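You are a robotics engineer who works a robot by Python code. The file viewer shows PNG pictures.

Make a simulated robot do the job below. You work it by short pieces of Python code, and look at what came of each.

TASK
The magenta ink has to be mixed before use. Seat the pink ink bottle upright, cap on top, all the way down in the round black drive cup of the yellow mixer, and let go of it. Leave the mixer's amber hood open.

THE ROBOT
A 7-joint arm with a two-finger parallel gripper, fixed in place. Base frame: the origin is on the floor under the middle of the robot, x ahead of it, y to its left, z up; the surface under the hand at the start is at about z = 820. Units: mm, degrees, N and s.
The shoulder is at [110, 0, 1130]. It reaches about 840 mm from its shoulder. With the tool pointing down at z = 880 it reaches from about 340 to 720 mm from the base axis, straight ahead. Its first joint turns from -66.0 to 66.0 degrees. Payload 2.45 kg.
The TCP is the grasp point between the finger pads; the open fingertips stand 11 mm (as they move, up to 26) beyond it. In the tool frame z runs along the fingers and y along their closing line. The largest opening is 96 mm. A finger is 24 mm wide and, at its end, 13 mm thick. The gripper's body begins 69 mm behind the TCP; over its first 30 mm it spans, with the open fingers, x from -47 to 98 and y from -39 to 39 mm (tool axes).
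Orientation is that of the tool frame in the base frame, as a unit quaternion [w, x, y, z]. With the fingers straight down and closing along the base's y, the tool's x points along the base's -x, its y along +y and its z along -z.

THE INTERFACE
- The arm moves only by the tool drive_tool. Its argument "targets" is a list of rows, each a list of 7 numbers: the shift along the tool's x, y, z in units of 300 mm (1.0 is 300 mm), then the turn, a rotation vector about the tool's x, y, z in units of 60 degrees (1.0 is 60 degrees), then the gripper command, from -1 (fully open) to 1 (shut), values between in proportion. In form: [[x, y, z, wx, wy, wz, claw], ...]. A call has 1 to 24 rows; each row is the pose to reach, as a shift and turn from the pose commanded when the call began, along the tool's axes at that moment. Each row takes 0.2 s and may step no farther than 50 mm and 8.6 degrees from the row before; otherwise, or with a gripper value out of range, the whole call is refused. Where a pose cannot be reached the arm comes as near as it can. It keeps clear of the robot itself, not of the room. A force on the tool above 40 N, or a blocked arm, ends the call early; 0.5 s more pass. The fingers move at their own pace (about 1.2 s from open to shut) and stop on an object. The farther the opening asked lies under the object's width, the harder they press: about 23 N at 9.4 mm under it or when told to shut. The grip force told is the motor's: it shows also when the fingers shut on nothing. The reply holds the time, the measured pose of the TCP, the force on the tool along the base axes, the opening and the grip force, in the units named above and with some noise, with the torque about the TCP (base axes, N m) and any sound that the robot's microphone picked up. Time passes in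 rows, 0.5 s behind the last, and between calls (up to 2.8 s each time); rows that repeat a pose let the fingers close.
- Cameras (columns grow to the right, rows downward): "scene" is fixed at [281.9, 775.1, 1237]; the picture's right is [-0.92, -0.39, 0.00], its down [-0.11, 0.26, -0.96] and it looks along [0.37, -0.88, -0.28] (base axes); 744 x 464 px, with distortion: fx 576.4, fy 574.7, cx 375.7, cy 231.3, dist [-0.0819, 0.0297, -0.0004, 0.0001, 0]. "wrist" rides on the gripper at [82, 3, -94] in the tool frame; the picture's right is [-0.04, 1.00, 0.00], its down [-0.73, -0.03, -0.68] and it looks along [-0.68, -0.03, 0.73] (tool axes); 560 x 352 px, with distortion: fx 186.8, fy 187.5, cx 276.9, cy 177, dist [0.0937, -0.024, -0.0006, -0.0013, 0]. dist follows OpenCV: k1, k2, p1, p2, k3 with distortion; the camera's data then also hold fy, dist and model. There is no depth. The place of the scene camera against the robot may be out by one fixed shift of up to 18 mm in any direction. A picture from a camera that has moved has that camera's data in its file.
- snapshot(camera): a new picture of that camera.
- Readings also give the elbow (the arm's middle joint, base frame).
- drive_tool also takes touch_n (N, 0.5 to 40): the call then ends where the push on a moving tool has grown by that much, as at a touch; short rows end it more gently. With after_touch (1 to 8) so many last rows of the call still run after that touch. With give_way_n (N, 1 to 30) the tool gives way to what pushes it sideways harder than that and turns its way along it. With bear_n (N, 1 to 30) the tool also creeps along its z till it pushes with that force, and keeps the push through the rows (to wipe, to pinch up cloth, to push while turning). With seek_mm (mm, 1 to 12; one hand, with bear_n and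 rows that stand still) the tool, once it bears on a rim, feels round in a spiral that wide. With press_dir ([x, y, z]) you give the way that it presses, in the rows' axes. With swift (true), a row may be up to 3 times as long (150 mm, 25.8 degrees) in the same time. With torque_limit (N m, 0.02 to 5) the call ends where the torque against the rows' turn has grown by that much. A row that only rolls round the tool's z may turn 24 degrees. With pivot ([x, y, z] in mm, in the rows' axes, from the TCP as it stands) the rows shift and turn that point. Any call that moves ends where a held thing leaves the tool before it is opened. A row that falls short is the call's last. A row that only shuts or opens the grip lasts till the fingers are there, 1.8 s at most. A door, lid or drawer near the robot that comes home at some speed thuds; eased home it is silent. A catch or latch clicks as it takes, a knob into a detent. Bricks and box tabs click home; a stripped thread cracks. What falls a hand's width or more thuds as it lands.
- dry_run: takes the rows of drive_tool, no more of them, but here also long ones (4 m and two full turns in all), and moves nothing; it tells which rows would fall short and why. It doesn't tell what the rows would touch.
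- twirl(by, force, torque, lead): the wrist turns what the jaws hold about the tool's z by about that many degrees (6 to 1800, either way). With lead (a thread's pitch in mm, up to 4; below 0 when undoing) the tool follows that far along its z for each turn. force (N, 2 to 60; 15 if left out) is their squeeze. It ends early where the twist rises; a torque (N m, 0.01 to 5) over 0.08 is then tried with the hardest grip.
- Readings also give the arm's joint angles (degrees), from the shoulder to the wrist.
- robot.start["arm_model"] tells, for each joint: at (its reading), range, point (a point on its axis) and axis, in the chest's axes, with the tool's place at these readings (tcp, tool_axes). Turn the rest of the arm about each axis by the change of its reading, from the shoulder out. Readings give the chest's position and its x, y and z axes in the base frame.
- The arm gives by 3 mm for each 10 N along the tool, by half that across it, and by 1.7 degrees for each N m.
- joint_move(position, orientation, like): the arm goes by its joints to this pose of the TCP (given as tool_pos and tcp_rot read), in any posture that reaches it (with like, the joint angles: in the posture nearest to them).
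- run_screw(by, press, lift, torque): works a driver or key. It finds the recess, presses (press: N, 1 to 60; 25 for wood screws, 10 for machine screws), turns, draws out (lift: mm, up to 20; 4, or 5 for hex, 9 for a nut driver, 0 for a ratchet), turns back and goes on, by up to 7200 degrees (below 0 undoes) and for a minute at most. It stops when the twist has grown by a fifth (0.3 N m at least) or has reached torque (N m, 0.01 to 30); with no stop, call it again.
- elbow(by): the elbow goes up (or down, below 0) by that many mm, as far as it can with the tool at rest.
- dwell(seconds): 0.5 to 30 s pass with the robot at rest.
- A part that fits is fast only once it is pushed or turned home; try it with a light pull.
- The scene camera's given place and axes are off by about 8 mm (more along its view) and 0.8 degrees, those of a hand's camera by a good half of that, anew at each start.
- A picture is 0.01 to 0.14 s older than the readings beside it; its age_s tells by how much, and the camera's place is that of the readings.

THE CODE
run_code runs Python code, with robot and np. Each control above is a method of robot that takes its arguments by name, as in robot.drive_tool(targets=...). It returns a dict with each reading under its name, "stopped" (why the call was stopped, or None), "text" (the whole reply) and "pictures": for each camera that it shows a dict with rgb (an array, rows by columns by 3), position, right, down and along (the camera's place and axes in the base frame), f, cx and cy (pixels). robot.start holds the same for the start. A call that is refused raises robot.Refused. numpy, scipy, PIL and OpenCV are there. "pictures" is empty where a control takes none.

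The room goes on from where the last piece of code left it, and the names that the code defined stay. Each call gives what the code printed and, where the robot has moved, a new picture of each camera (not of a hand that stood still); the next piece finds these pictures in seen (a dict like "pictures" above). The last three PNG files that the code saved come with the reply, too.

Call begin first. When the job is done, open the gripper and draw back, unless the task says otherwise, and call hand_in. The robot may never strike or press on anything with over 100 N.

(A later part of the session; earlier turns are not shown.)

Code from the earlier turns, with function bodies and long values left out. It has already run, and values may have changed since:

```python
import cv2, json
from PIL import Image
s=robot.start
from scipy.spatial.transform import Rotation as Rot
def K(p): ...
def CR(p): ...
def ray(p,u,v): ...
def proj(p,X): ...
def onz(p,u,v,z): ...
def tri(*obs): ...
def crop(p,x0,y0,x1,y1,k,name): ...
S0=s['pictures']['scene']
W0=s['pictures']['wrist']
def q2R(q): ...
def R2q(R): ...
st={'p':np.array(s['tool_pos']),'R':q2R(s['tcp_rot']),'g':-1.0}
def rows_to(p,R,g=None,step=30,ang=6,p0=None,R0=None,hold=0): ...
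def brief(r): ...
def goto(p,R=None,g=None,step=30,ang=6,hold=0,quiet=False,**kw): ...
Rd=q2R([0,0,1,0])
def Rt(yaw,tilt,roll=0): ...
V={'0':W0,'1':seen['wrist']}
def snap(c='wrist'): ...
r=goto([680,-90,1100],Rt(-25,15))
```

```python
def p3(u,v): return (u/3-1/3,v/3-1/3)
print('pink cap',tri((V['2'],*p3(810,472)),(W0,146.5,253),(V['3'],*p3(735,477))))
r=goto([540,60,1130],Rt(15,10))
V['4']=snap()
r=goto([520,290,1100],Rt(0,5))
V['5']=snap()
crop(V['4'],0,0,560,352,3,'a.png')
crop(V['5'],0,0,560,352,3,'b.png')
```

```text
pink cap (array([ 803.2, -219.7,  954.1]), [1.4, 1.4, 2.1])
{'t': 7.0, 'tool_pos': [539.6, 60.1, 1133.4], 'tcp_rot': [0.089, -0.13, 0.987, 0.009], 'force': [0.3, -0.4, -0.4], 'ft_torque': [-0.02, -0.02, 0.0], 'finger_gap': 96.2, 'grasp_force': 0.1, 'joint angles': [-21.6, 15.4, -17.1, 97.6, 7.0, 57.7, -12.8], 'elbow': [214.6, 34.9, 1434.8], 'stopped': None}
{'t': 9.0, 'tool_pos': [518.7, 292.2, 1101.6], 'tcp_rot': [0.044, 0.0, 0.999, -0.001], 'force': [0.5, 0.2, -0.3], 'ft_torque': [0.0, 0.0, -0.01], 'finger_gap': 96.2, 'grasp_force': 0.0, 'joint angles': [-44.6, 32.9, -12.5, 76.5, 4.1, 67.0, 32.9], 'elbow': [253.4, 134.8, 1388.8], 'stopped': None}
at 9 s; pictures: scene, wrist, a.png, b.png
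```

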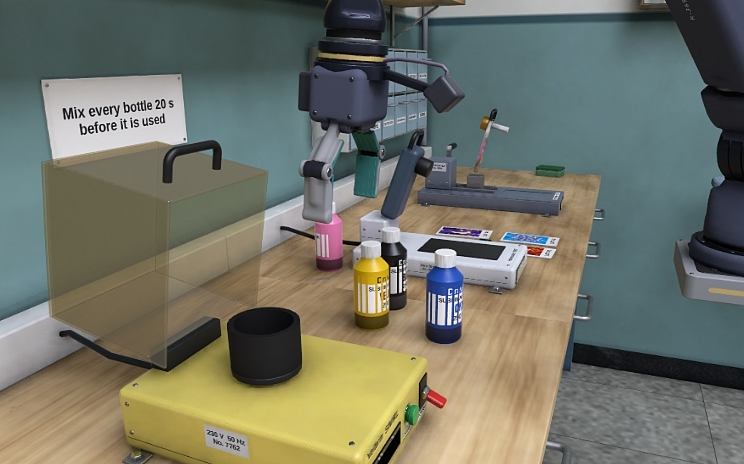

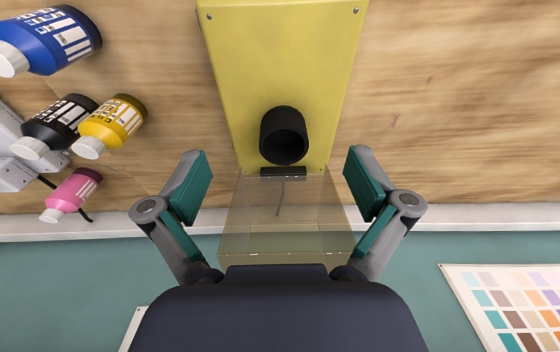

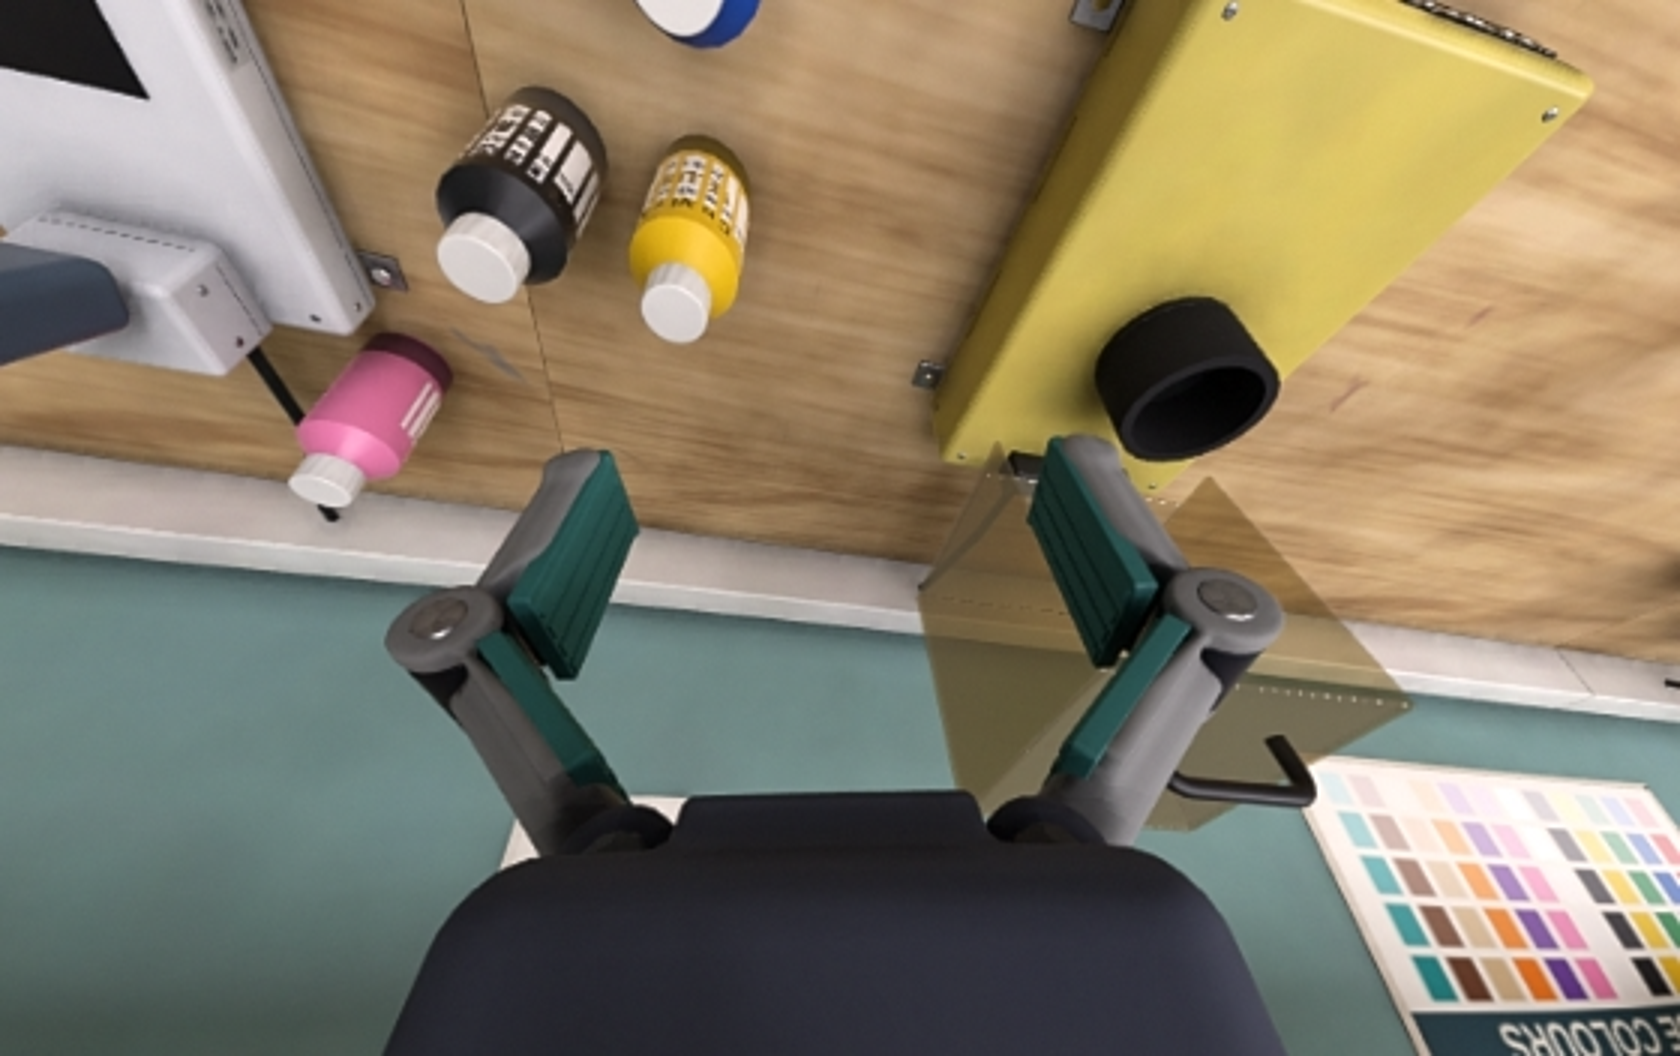

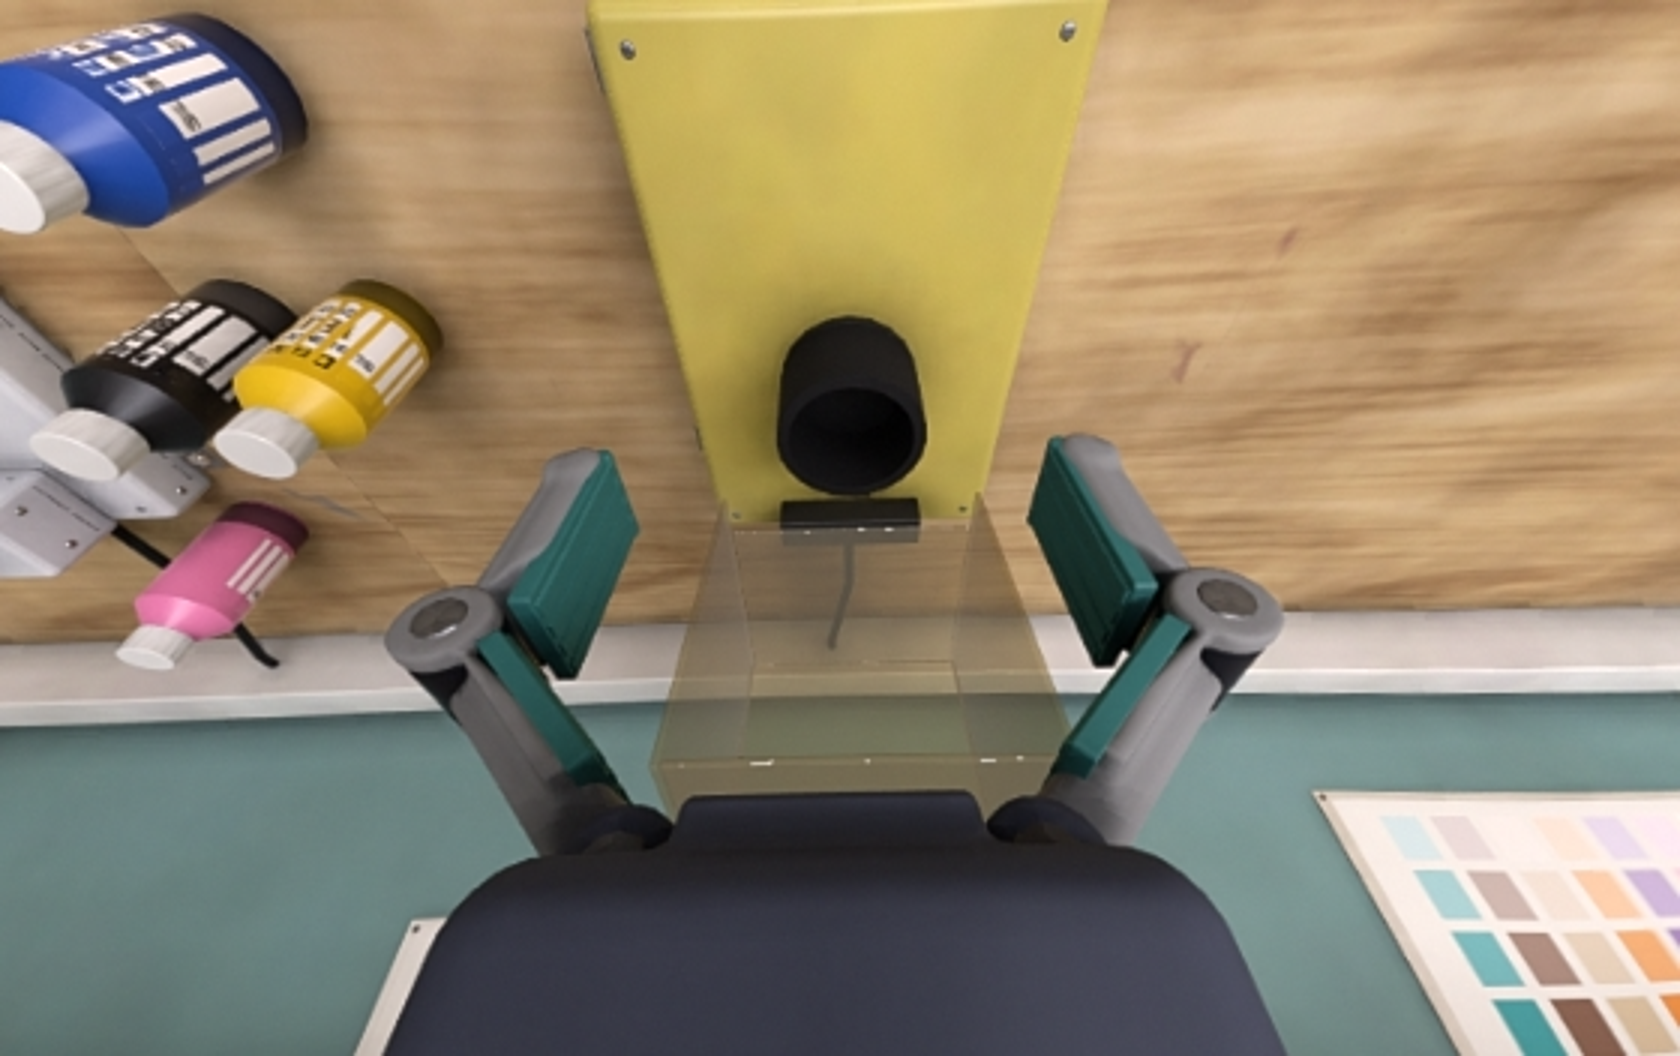

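```python
from scipy.optimize import least_squares
def p2(u,v): return (u/2-.25,v/2-.25)
V['S']=S0
obs={
's1':{'1':(1199,171),'4':(1230,11),'5':(627,49),'0':(594,281),'S':(826,717)},
's2':{'1':(1551,147),'4':(1550,115),'5':(1067,31),'0':(768,274),'S':(703,887)},
's3':{'4':(961,456),'5':(737,515),'2':(1522,148)},
's4':{'4':(1152,486),'5':(963,509),'S':(270,770)},
'ps':{'2':(765,343),'3':(662,311),'4':(315,318),'5':(140,509)},
'pb':{'2':(790,286),'3':(689,232),'4':(383,273)},
'pad1':{'1':(487,398),'2':(665,208),'3':(451,127),'4':(148,98),'0':(228,378),'S':(835,500)},
'pad2':{'1':(367,401),'2':(546,245),'3':(335,213),'0':(155,380),'S':(863,476)},
'pad3':{'1':(331,167),'0':(130,269),'S':(995,520)},
'pad4':{'1':(160,167),'0':(34,270),'S':(1012,493)},
'hood+':{'1':(1517,688),'4':(1412,706),'S':(340,402)},
'hood-':{'5':(652,766),'S':(537,341)},
'pink':{'2':(810,472),'3':(735,477),'4':(320,490),'5':(144,657),'0':(293,506),'S':(655,407)},
'yel':{'1':(809,464),'2':(1153,114),'4':(675,313),'5':(254,451),'0':(410,422),'S':(741,487)},
'blk':{'1':(688,467),'2':(947,184),'4':(477,268),'5':(73,455),'S':(782,459)},
'blue':{'1':(794,303),'S':(891,503)},
'card':{'1':(319,408),'2':(503,294),'3':(360,297)},
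'card2':{'1':(213,408),'2':(411,317),'3':(282,342)},
'hs':{'3':(625,365),'4':(239,342),'5':(71,544),'S':(729,459)},
'sign':{'2':(1010,708),'S':(369,279)},
'sign2':{'2':(1379,683),'5':(415,929),'S':(116,325)},
}
def px(k,uv): return p2(*uv) if k in '0S' else p3(*uv)
def corr(p,x):
    q=dict(p); C=CR(p); U,_,Wt=np.linalg.svd(C); C=U@Wt
    q['position']=np.array(p['position'])+C@x[:3]; C2=C@Rot.from_rotvec(x[3:6],degrees=True).as_matrix()
    q['right'],q['down'],q['along']=C2.T; return q
names=list(obs)
X0=np.array([tri(*[(V[k],*px(k,uv)) for k,uv in obs[n].items()])[0] for n in names])
def res(x):
    cams={k:corr(V[k],x[6:12] if k=='S' else x[:6]) for k in V}
    out=[]
    for i,n in enumerate(names):
        for k,uv in obs[n].items(): out+=list((proj(cams[k],x[12+3*i:15+3*i])[0]-px(k,uv))/0.5)
    out+=list(x[:3]/3)+list(x[3:6]/0.35)+list(x[6:9]/10)+list(x[9:12]/0.6)
    return np.array(out)
sol=least_squares(res,np.r_[np.zeros(12),X0.ravel()],loss='soft_l1')
np.set_printoptions(precision=2,suppress=True)
xw,xs=sol.x[:6],sol.x[6:12];print(xw,xs)
cov=np.linalg.inv(sol.jac.T@sol.jac);print(np.sqrt(np.diag(cov))[:12])
C={k:corr(V[k],xs if k=='S' else xw) for k in V}
for i,n in enumerate(names):
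    X=sol.x[12+3*i:15+3*i];print(n,X,{k:round(float(np.linalg.norm(proj(C[k],X)[0]-px(k,uv))),1) for k,uv in obs[n].items()})
def gam(p,g=0.45): return (255*(p['rgb']/255.)**g).astype(np.uint8)
crop(gam(V['5']),245,95,325,185,10,'a.png')
crop(gam(V['4']),355,85,440,165,10,'b.png')
crop(gam(S0),215,295,315,395,9,'c.png')
```

```text
[-3.02  3.17 -4.1   0.05  0.75  0.07] [ 3.28  8.78  0.69 -0.31 -0.15  1.05]
[1.02 3.01 1.85 0.15 0.09 0.08 2.33 4.   2.18 0.13 0.13 0.22]
s1 [473.08 215.03 899.  ] {'1': 0.5, '4': 0.2, '5': 0.5, '0': 0.7, 'S': 0.2}
s2 [472.86 383.51 900.37] {'1': 0.4, '4': 0.3, '5': 1.3, '0': 0.5, 'S': 0.2}
s3 [731.41 214.65 898.61] {'4': 0.3, '5': 0.2, '2': 0.2}
s4 [731.09 382.51 900.64] {'4': 0.5, '5': 0.3, 'S': 0.2}
ps [ 742.26 -234.91  865.62] {'2': 0.2, '3': 0.3, '4': 0.4, '5': 0.2}
pb [ 730.84 -210.87  819.04] {'2': 0.3, '3': 0.2, '4': 0.2}
pad1 [ 627.4  -255.14  866.2 ] {'1': 0.3, '2': 0.4, '3': 0.3, '4': 0.5, '0': 1.1, 'S': 0.4}
pad2 [ 627.34 -344.94  865.97] {'1': 0.5, '2': 0.4, '3': 0.4, '0': 0.5, 'S': 0.2}
pad3 [ 468.79 -254.3   865.71] {'1': 0.4, '0': 0.7, 'S': 0.5}
pad4 [ 469.15 -346.45  864.  ] {'1': 0.5, '0': 1.6, 'S': 0.3}
hood+ [ 652.58  378.05 1109.83] {'1': 1.1, '4': 1.2, 'S': 0.1}
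hood- [ 649.21  217.67 1110.02] {'5': 0.2, 'S': 0.2}
pink [ 803.77 -216.66  956.91] {'2': 0.5, '3': 0.9, '4': 0.1, '5': 0.4, '0': 0.6, 'S': 0.3}
yel [616.05   1.8  958.91] {'1': 0.4, '2': 0.0, '4': 0.4, '5': 0.5, '0': 0.5, 'S': 0.5}
blk [616.51 -84.01 957.75] {'1': 0.7, '2': 0.6, '4': 0.4, '5': 0.1, 'S': 0.2}
blue [497.07   1.47 959.26] {'1': 0.3, 'S': 0.3}
card [ 671.65 -435.6   820.56] {'1': 0.3, '2': 0.4, '3': 0.1}
card2 [ 670.07 -522.18  820.43] {'1': 0.5, '2': 1.1, '3': 0.0}
hs [ 744.4  -259.64  897.58] {'3': 0.7, '4': 0.4, '5': 0.2, 'S': 0.3}
sign [1042.04  -93.27 1094.7 ] {'2': 0.1, 'S': 0.1}
sign2 [1041.82  188.88 1097.68] {'2': 1.0, '5': 107.1, 'S': 0.3}
at 9 s; pictures: a.png, b.png, c.png
```

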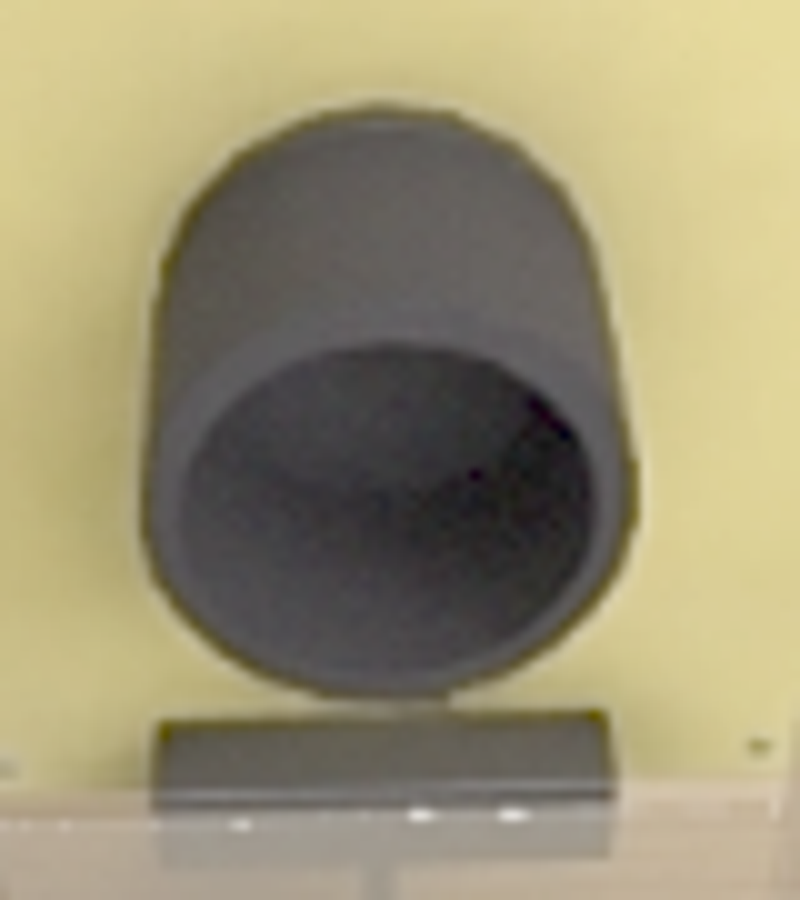

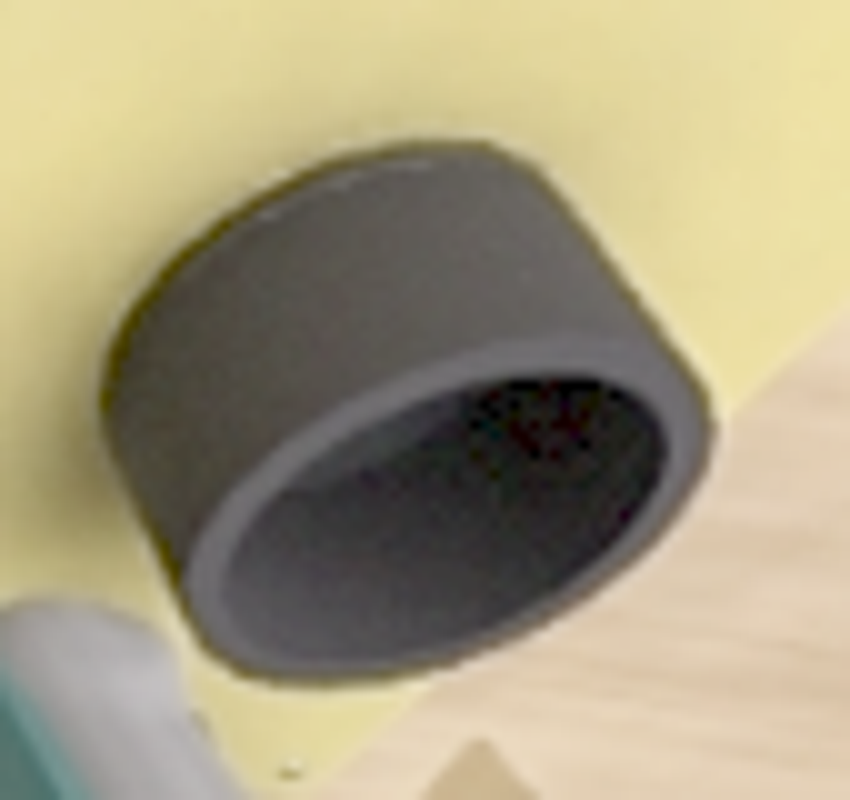

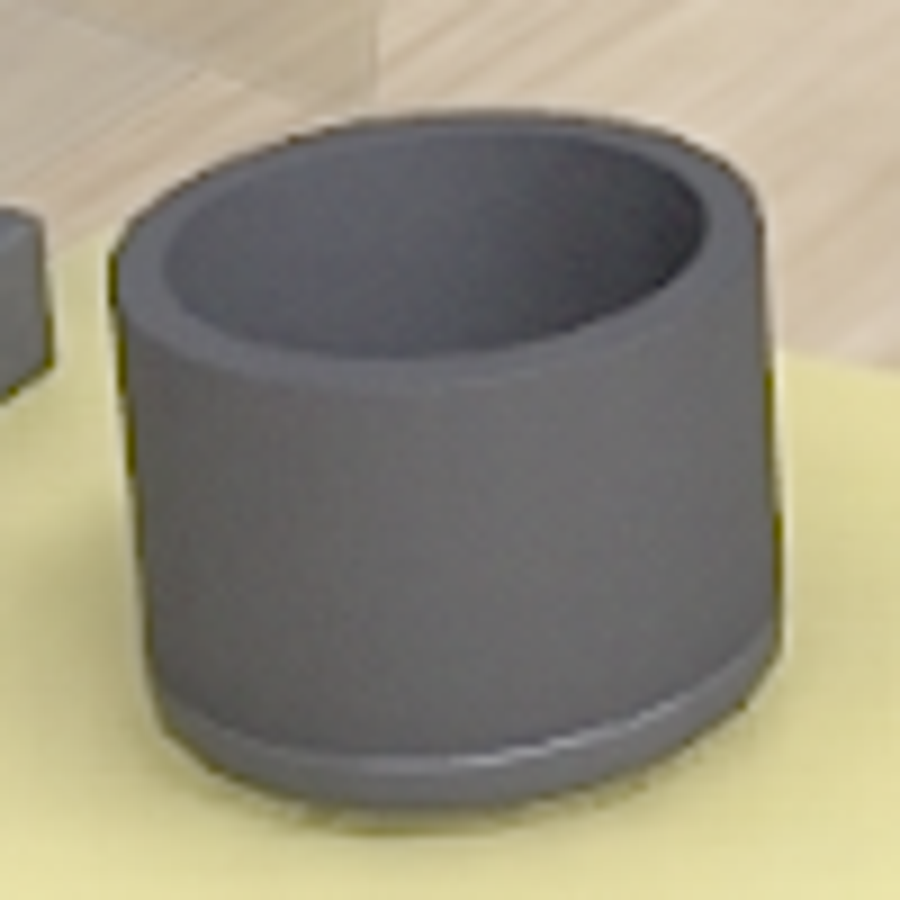

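```python
del obs['sign2']['5']
sol=least_squares(res,sol.x,loss='soft_l1'); xw,xs=sol.x[:6],sol.x[6:12];print(xw,xs)
C={k:corr(V[k],xs if k=='S' else xw) for k in V}
P={n:sol.x[12+3*i:15+3*i] for i,n in enumerate(names)};print(P)
def cp(x0,y0,k,pts): return [(x0+(u+.5)/k-.5,y0+(v+.5)/k-.5) for u,v in pts]
inner={'5':cp(245,95,10,[(390,343),(290,368),(210,430),(178,510),(215,595),(390,668),(540,615),(597,505),(560,410),(480,360)]),
'4':cp(355,85,10,[(560,374),(640,397),(668,450),(620,540),(500,615),(330,660),(245,640),(222,590),(280,495),(420,405)]),
'S':cp(215,295,9,[(165,270),(220,328),(380,358),(560,330),(680,268),(708,215),(650,157),(500,132),(330,155),(210,210)])}
outer={'5':cp(245,95,10,[(143,520),(190,620),(280,680),(390,698),(520,660),(605,590),(636,490),(390,305)]),
'4':cp(355,85,10,[(716,430),(660,535),(520,630),(330,686),(220,660),(184,590),(560,335),(350,405)]),
'S':cp(215,295,9,[(113,275),(170,195),(330,125),(500,108),(680,140),(762,215),(400,393),(200,355),(640,345)])}
def rr(x):
    o=[]
    for D,r_ in ((inner,x[3]),(outer,x[4])):
        for k,pts in D.items():
            for u,v in pts: o.append(np.linalg.norm(onz(C[k],u,v,x[2])[:2]-x[:2])-r_)
    return np.array(o)
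f=least_squares(rr,[612,298,960,32,40]);print(f.x,rr(f.x).round(1))
cup=f.x
def circ(c,z,r,n=60): a=np.linspace(0,2*np.pi,n);return np.c_[c[0]+r*np.cos(a),c[1]+r*np.sin(a),np.full(n,z)]
def overlay(p,curves,box,k,name,g=0.7):
    x0,y0,x1,y1=box; im=cv2.resize(gam(p,g)[y0:y1,x0:x1],None,fx=k,fy=k,interpolation=cv2.INTER_CUBIC)
    for c in curves:
        uv=(proj(p,c)-[x0,y0]+.5)*k-.5; cv2.polylines(im,[np.round(uv*16).astype(np.int32)],False,(0,255,0),1,cv2.LINE_AA,4)
    Image.fromarray(im).save(name)
def bottle(c,z0,r=27.5): return [circ(c,z0,r),circ(c,z0+100,r),circ(c,z0+118,15),circ(c,z0+138,15)]
overlay(C['S'],bottle(P['pink'],820)+bottle(P['yel'],820)+bottle(P['blue'],820),(300,190,480,350),6,'a.png')
overlay(C['3'],bottle(P['pink'],820),(210,85,290,175),10,'b.png')
overlay(C['5'],[circ(cup,cup[2],cup[3]),circ(cup,cup[2],cup[4]),circ(cup,912,cup[3]),circ(cup,905,cup[4])],(245,95,325,185),10,'c.png',0.45)
```

```text
[-2.92  2.3  -3.84  0.01  0.74  0.03] [ 1.76  9.5  -1.15 -0.3  -0.08  0.76]
{'s1': array([472.94, 214.92, 898.08]), 's2': array([472.76, 383.75, 898.96]), 's3': array([731.38, 214.59, 897.7 ]), 's4': array([731.61, 383.18, 898.41]), 'ps': array([ 742.07, -234.8 ,  865.37]), 'pb': array([ 730.68, -210.85,  818.71]), 'pad1': array([ 627.25, -255.01,  865.96]), 'pad2': array([ 627.11, -344.63,  866.02]), 'pad3': array([ 468.11, -253.11,  866.69]), 'pad4': array([ 468.32, -344.5 ,  865.47]), 'hood+': array([ 653.39,  379.57, 1108.52]), 'hood-': array([ 651.28,  217.01, 1108.59]), 'pink': array([ 804.19, -217.  ,  956.17]), 'yel': array([615.94,   1.73, 958.24]), 'blk': array([616.4 , -84.01, 957.25]), 'blue': array([496.93,   1.45, 959.03]), 'card': array([ 671.61, -435.58,  820.26]), 'card2': array([ 670.04, -522.07,  820.24]), 'hs': array([ 744.42, -259.74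,  897.11]), 'sign': array([1044.09,  -93.04, 1092.77]), 'sign2': array([1042.92,  190.78, 1094.62])}
[616.67 298.78 957.64  31.98  38.86] [-0.5 -0.8 -0.2  0.8 -0.2  0.2  1.   0.9  0.1 -0.7 -0.1  0.2  0.9  0.8
 -1.6 -0.2  1.2  1.1 -0.8 -1.   0.6 -0.2 -0.3 -0.9 -0.2  0.7  0.7 -0.
 -0.8 -0.7 -0.5 -0.5 -0.   0.3 -0.4  0.2 -0.  -1.2  0.3 -0.1 -1.7 -0.2
 -0.2  0.4  0.3 -0.5 -0.2 -0.4  1.2  0.6 -0.3  0.3  1.8 -1.1  1.9]
at 9 s; pictures: a.png, b.png, c.png
```

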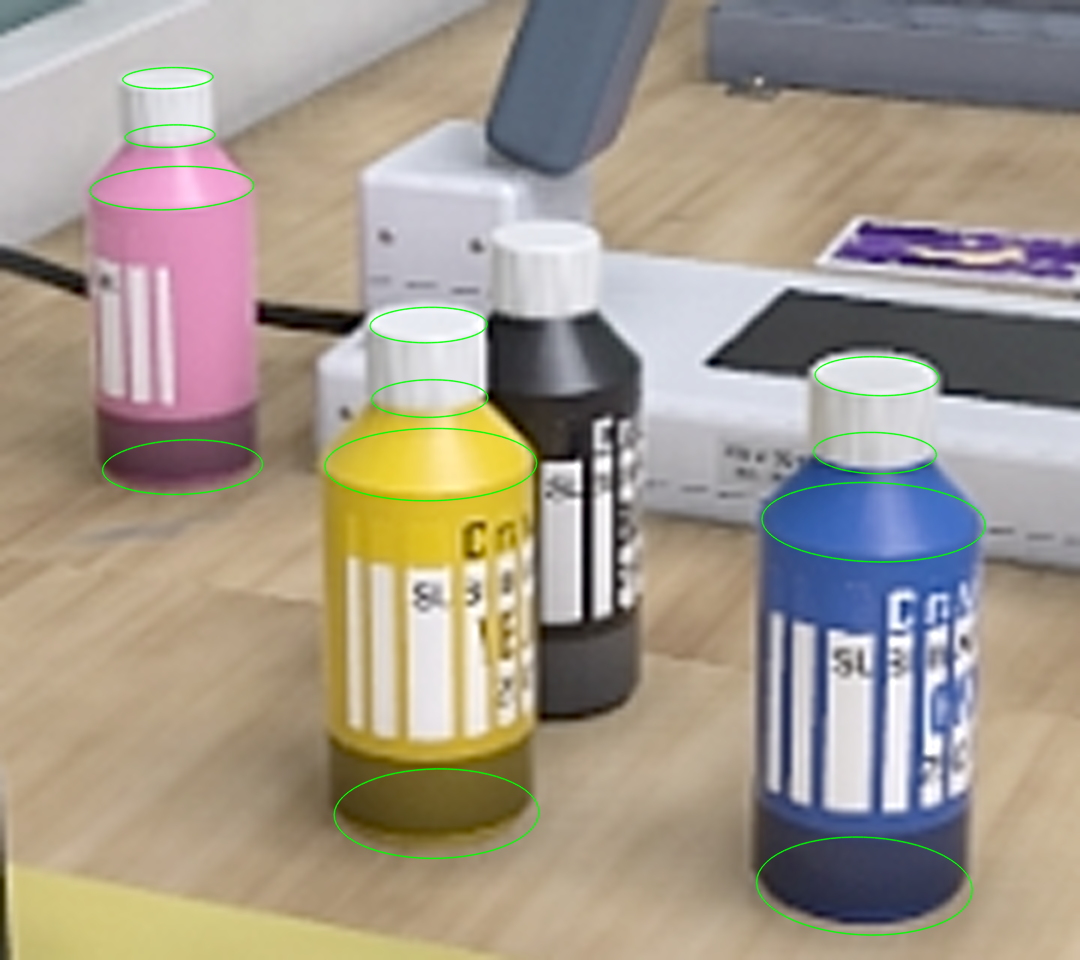

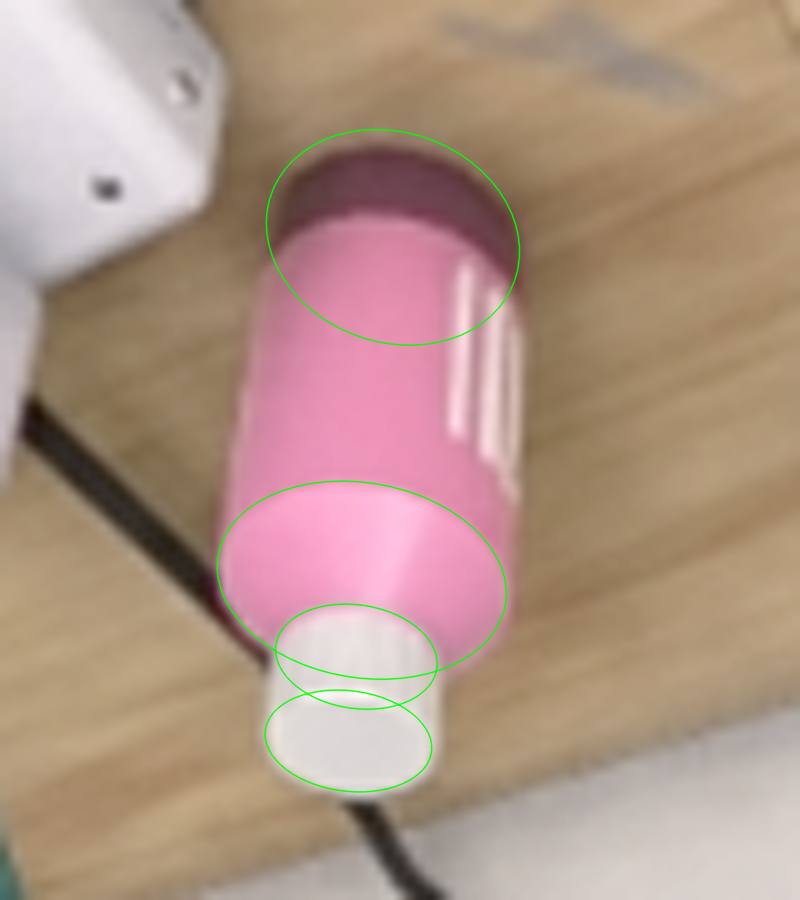

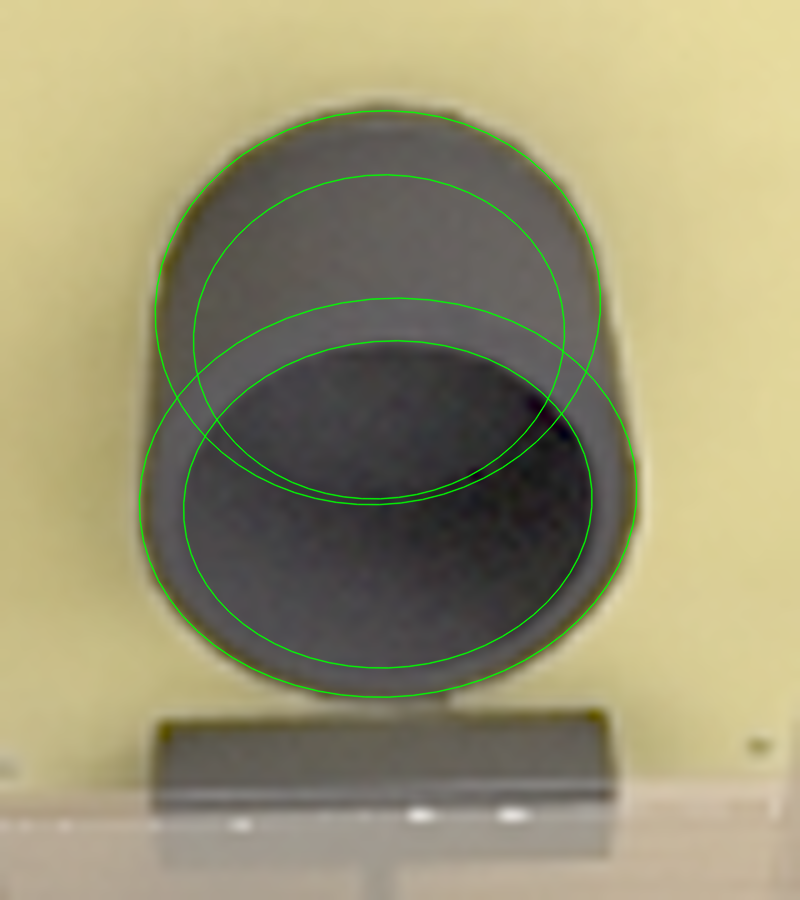

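```python
def sc(u,v): return cp(300,190,6,[(u,v)])[0]
print('block rear top',tri((C['3'],*p3(632,400)),(C['4'],*p3(229,374)),(C['S'],*sc(363,173))))
print('block rear base',onz(C['3'],*p3(643,345),866),onz(C['4'],*p3(272,326),866))
print('block front base',onz(C['3'],*p3(573,275),866),onz(C['4'],*p3(213,243),866))
def ony(p,u,v,y):
    o,d=ray(p,u,v); return o+d*(y-o[1])/d[1]
for uv in [(1296,68),(1326,101),(1289,138),(1254,104),(993,92),(993,160),(1037,360),(1093,360)]:
    print(uv,Rd.T@(ony(C['S'],*p2(*uv),176.2+(15 if uv[1]<300 else 60))-np.array(s['tool_pos'])))
B=np.array([805,-217,904.])
for yaw,tilt in [(-28,45),(-28,40),(-35,42)]:
    R=Rt(yaw,tilt)
    rows=[rows_to(p,R,step=1e4,ang=1e3)[0] for p in ([560,100,1130],[730,-177,1080],B+[-35,18,60],B,B+[0,0,100])]
    print(robot.dry_run(targets=[[float(x) for x in r_] for r_ in rows])['text'])
```

```text
block rear top (array([ 752.6, -258.1,  918.8]), [1.6, 1.7, 0.6])
block rear base [ 756.32 -262.84  866.  ] [ 754.35 -261.87  866.  ]
block front base [ 702.21 -263.81  866.  ] [ 700.63 -265.48  866.  ]
(1296, 68) [  90.53   15.   -123.39]
(1326, 101) [ 104.42   15.   -109.02]
(1289, 138) [ 90.43  15.   -92.73]
(1254, 104) [  74.09   15.   -107.73]
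(993, 92) [ -46.24   15.   -114.08]
(993, 160) [-45.03  15.   -81.43]
(1037, 360) [-11.48  60.     9.04]
(1093, 360) [14.24 60.    7.26]
every row is in reach
every row is in reach
every row is in reach
at 9 s; pictures: scene, wrist
```

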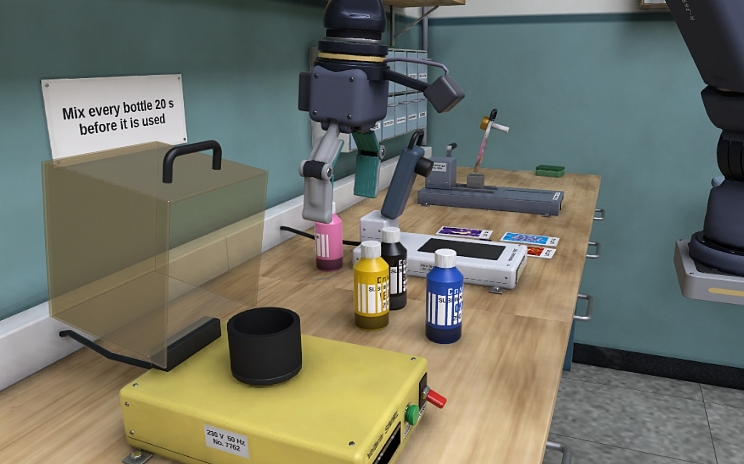

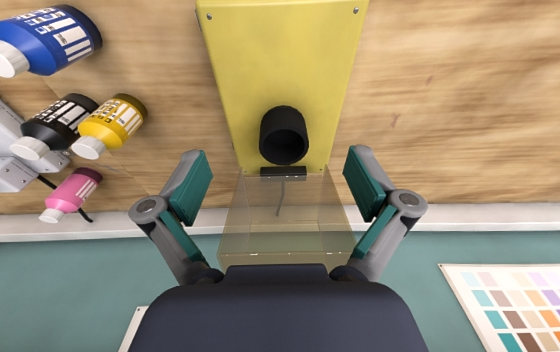

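```python
Rg=Rt(-35,42)
def gcmd(mm): return 1-2*mm/96
r=goto([520,100,1130],Rt(-10,25))
r=goto([680,-130,1100],Rg,g=gcmd(80))
r=goto(B-Rg[:,2]*70+[0,0,50],Rg,step=15,hold=3)
V['6']=snap(); C['6']=corr(V['6'],xw)
overlay(C['6'],bottle(B,820,28),(180,40,380,260),5,'a.png')
```

```text
{'t': 11.1, 'tool_pos': [520.0, 97.4, 1130.5], 'tcp_rot': [0.214, 0.086, 0.973, -0.019], 'force': [-0.1, 1.0, 0.5], 'ft_torque': [0.0, -0.02, 0.01], 'finger_gap': 96.2, 'grasp_force': 0.1, 'joint angles': [-43.7, 7.7, -26.4, 112.0, -12.7, 39.6, 36.5], 'elbow': [170.3, 40.1, 1446.3], 'stopped': None}
{'t': 13.5, 'tool_pos': [679.0, -130.6, 1101.9], 'tcp_rot': [0.341, 0.281, 0.891, -0.108], 'force': [-0.1, -0.2, -0.2], 'ft_torque': [-0.03, -0.02, 0.0], 'finger_gap': 80.1, 'grasp_force': 0.1, 'joint angles': [-16.7, 33.7, -32.5, 91.6, -5.7, 21.5, 34.3], 'elbow': [303.0, 45.0, 1383.9], 'stopped': None}
{'t': 16.2, 'tool_pos': [767.5, -189.0, 1006.2], 'tcp_rot': [0.341, 0.281, 0.89, -0.109], 'force': [0.0, 0.4, 0.2], 'ft_torque': [-0.04, 0.01, 0.01], 'finger_gap': 80.1, 'grasp_force': 0.1, 'joint angles': [-0.4, 56.5, -22.6, 65.9, -0.9, 21.6, 29.7], 'elbow': [393.2, -9.7, 1285.7], 'stopped': None}
at 16 s; pictures: scene, wrist, a.png
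```

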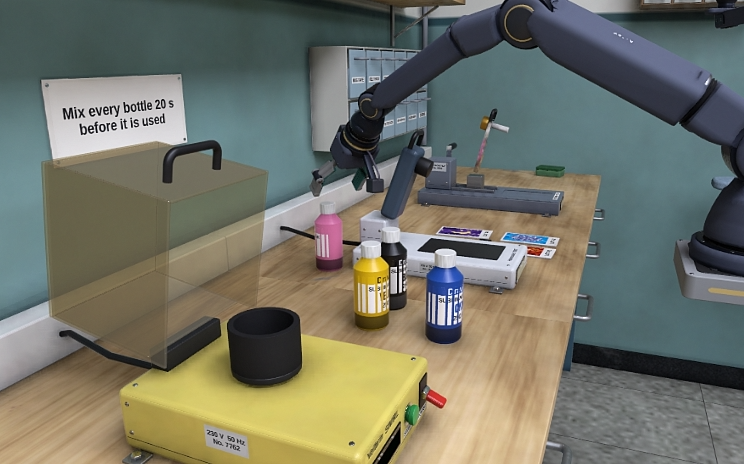

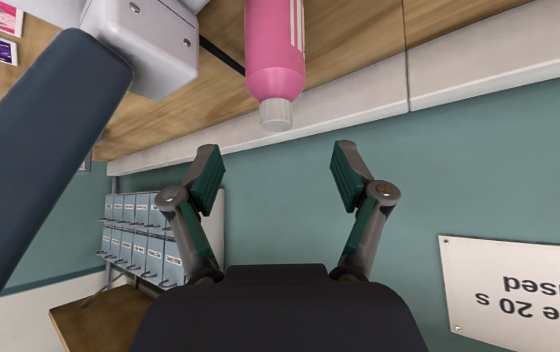

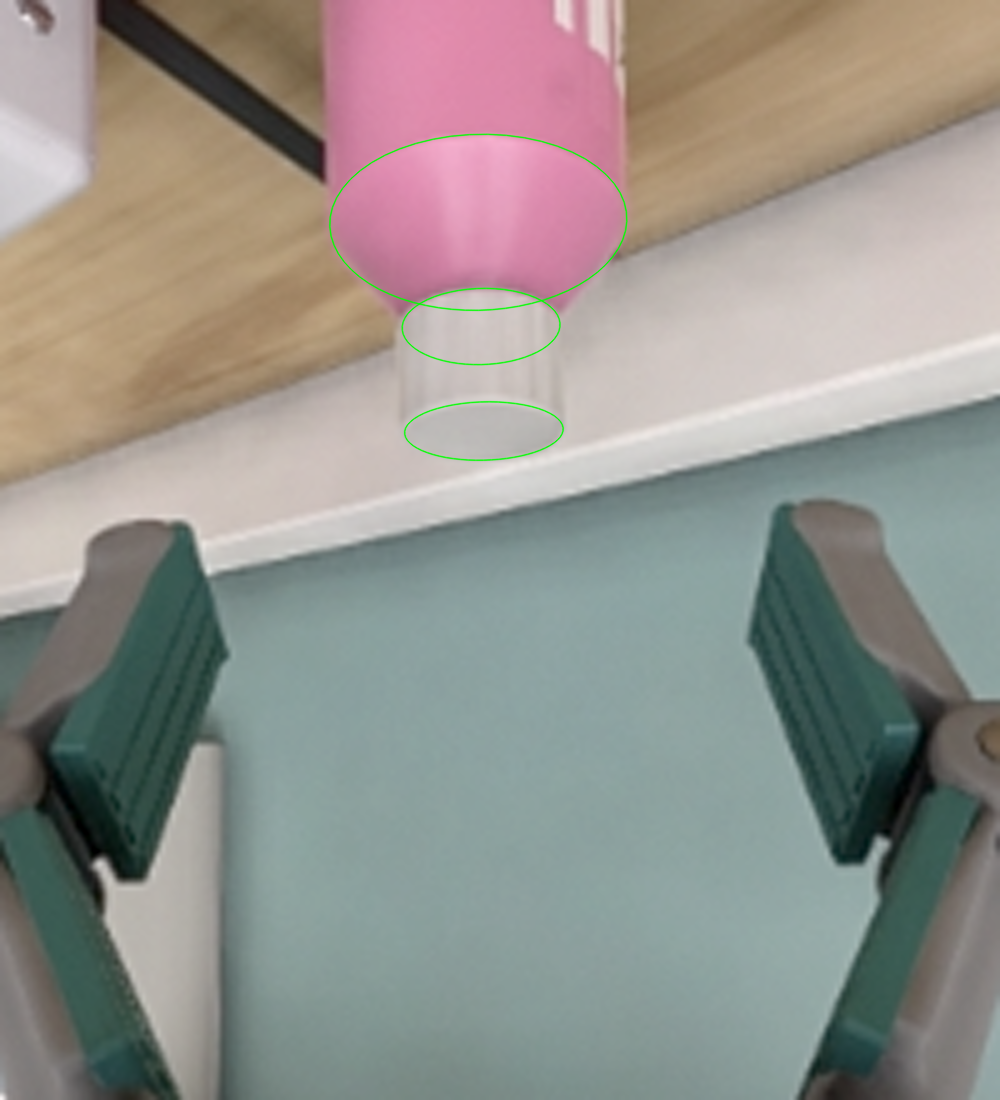

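```python
def intool(r,X): return q2R(r['tcp_rot']).T@(np.array(X)-np.array(r['tool_pos']))
def on_tool_x(cam,r,u,v,x):
    o,d=ray(cam,u,v);R=q2R(r['tcp_rot']);o=intool(r,o);d=R.T@d;return o+d*(x-o[0])/d[0]
for uv in [(156,200),(401,192),(173,194),(382,188),(216,144.5),(336,141),(191,189),(357,185)]: print(uv,on_tool_x(C['6'],r,*uv,12))
off=np.array(r['tool_pos'])-st['p'];print(off)
B=np.array([804.6,-217.5,904.])
r=goto(B-Rg[:,2]*30+[0,0,12]-[0.5,0.8,0],Rg,step=8,hold=2,touch_n=5)
V['7']=snap(); C['7']=corr(V['7'],xw)
overlay(C['7'],bottle(B,820,28),(60,0,420,260),4,'a.png')
crop(snap('scene'),280,130,440,320,6,'b.png')
```

```text
(156, 200) [ 12.   -60.99 -33.6 ]
(401, 192) [ 12.    59.65 -32.93]
(173, 194) [ 12.   -54.35 -29.95]
(382, 188) [ 12.    52.04 -29.98]
(216, 144.5) [ 12.   -43.04  15.52]
(336, 141) [12.  40.  15.1]
(191, 189) [ 12.   -46.44 -26.8 ]
(357, 185) [ 12.    40.66 -27.43]
[0.87 1.13 0.18]
{'t': 19.7, 'tool_pos': [788.2, -206.6, 937.6], 'tcp_rot': [0.341, 0.281, 0.89, -0.109], 'force': [-0.8, 0.1, -0.8], 'ft_torque': [-0.02, 0.01, -0.02], 'finger_gap': 80.1, 'grasp_force': 0.0, 'joint angles': [3.0, 68.1, -21.6, 55.6, 0.1, 20.1, 30.4], 'elbow': [415.2, -27.5, 1226.2], 'stopped': None}
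at 20 s; pictures: scene, wrist, a.png, b.png
```

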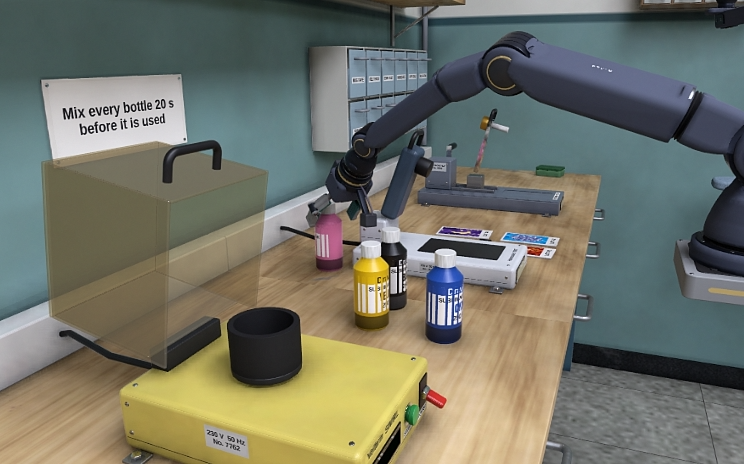

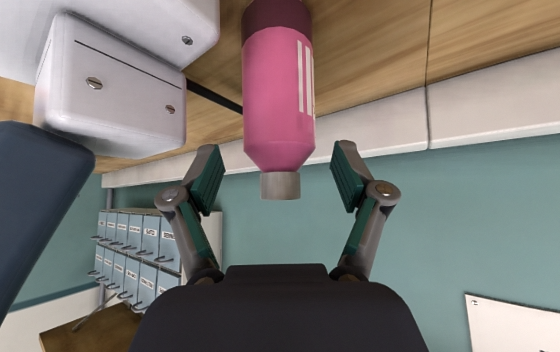

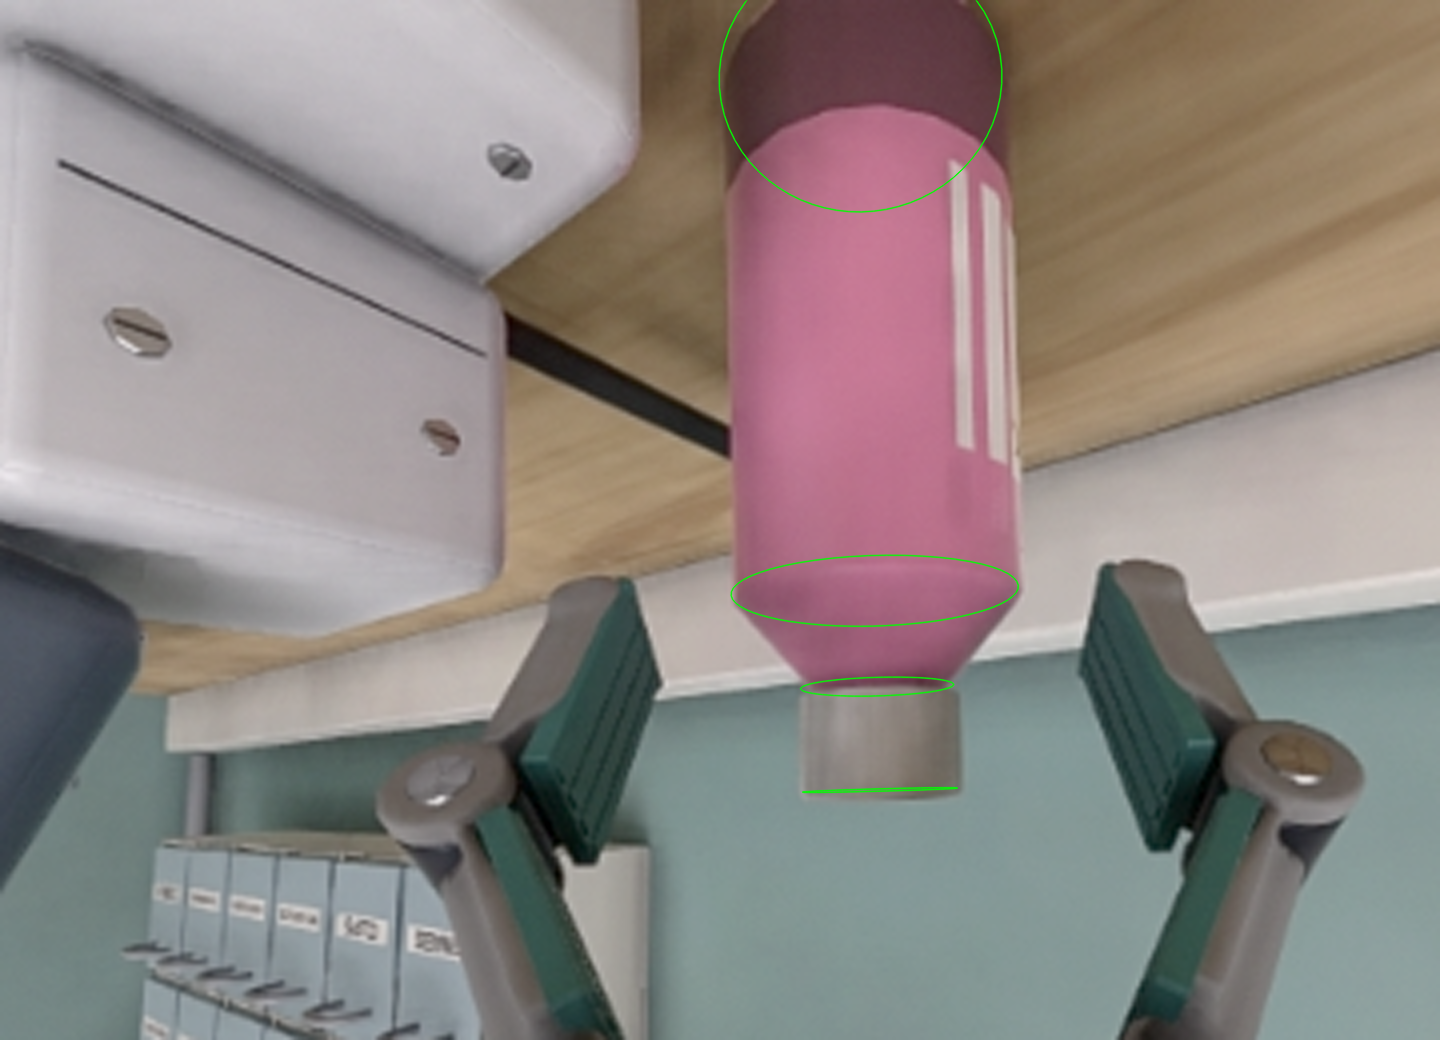

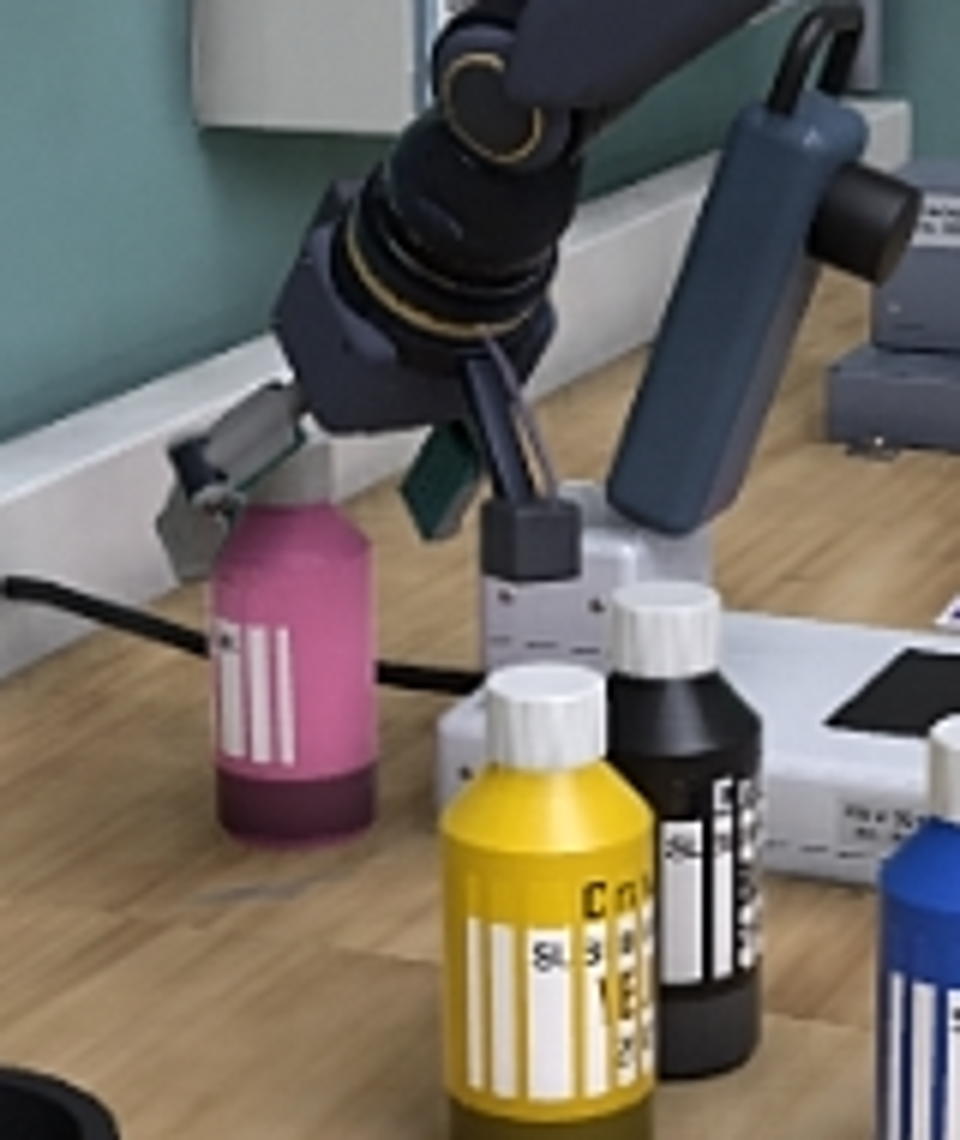

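```python
r=goto(st['p'],Rg,g=gcmd(74),hold=2)
r=goto(B,Rg,step=6,hold=3,touch_n=5)
V['8']=snap(); C['8']=corr(V['8'],xw)
overlay(C['8'],bottle(B,820,28),(60,0,420,280),4,'a.png')
crop(snap('scene'),280,130,440,320,6,'b.png')
```

```text
{'t': 20.9, 'tool_pos': [788.2, -206.6, 937.7], 'tcp_rot': [0.341, 0.281, 0.89, -0.109], 'force': [-0.1, 0.8, 0.4], 'ft_torque': [0.02, 0.02, 0.0], 'finger_gap': 74.0, 'grasp_force': 0.0, 'joint angles': [3.0, 68.0, -21.6, 55.6, 0.1, 20.1, 30.4], 'elbow': [415.2, -27.5, 1226.2], 'stopped': None}
{'t': 23.2, 'tool_pos': [803.2, -218.2, 904.8], 'tcp_rot': [0.341, 0.281, 0.89, -0.109], 'force': [0.5, -0.8, 0.5], 'ft_torque': [-0.03, -0.05, 0.03], 'finger_gap': 74.0, 'grasp_force': 0.1, 'joint angles': [5.5, 76.2, -21.2, 44.8, 0.5, 22.5, 30.8], 'elbow': [425.8, -43.2, 1182.7], 'stopped': None}
at 23 s; pictures: scene, wrist, a.png, b.png
```

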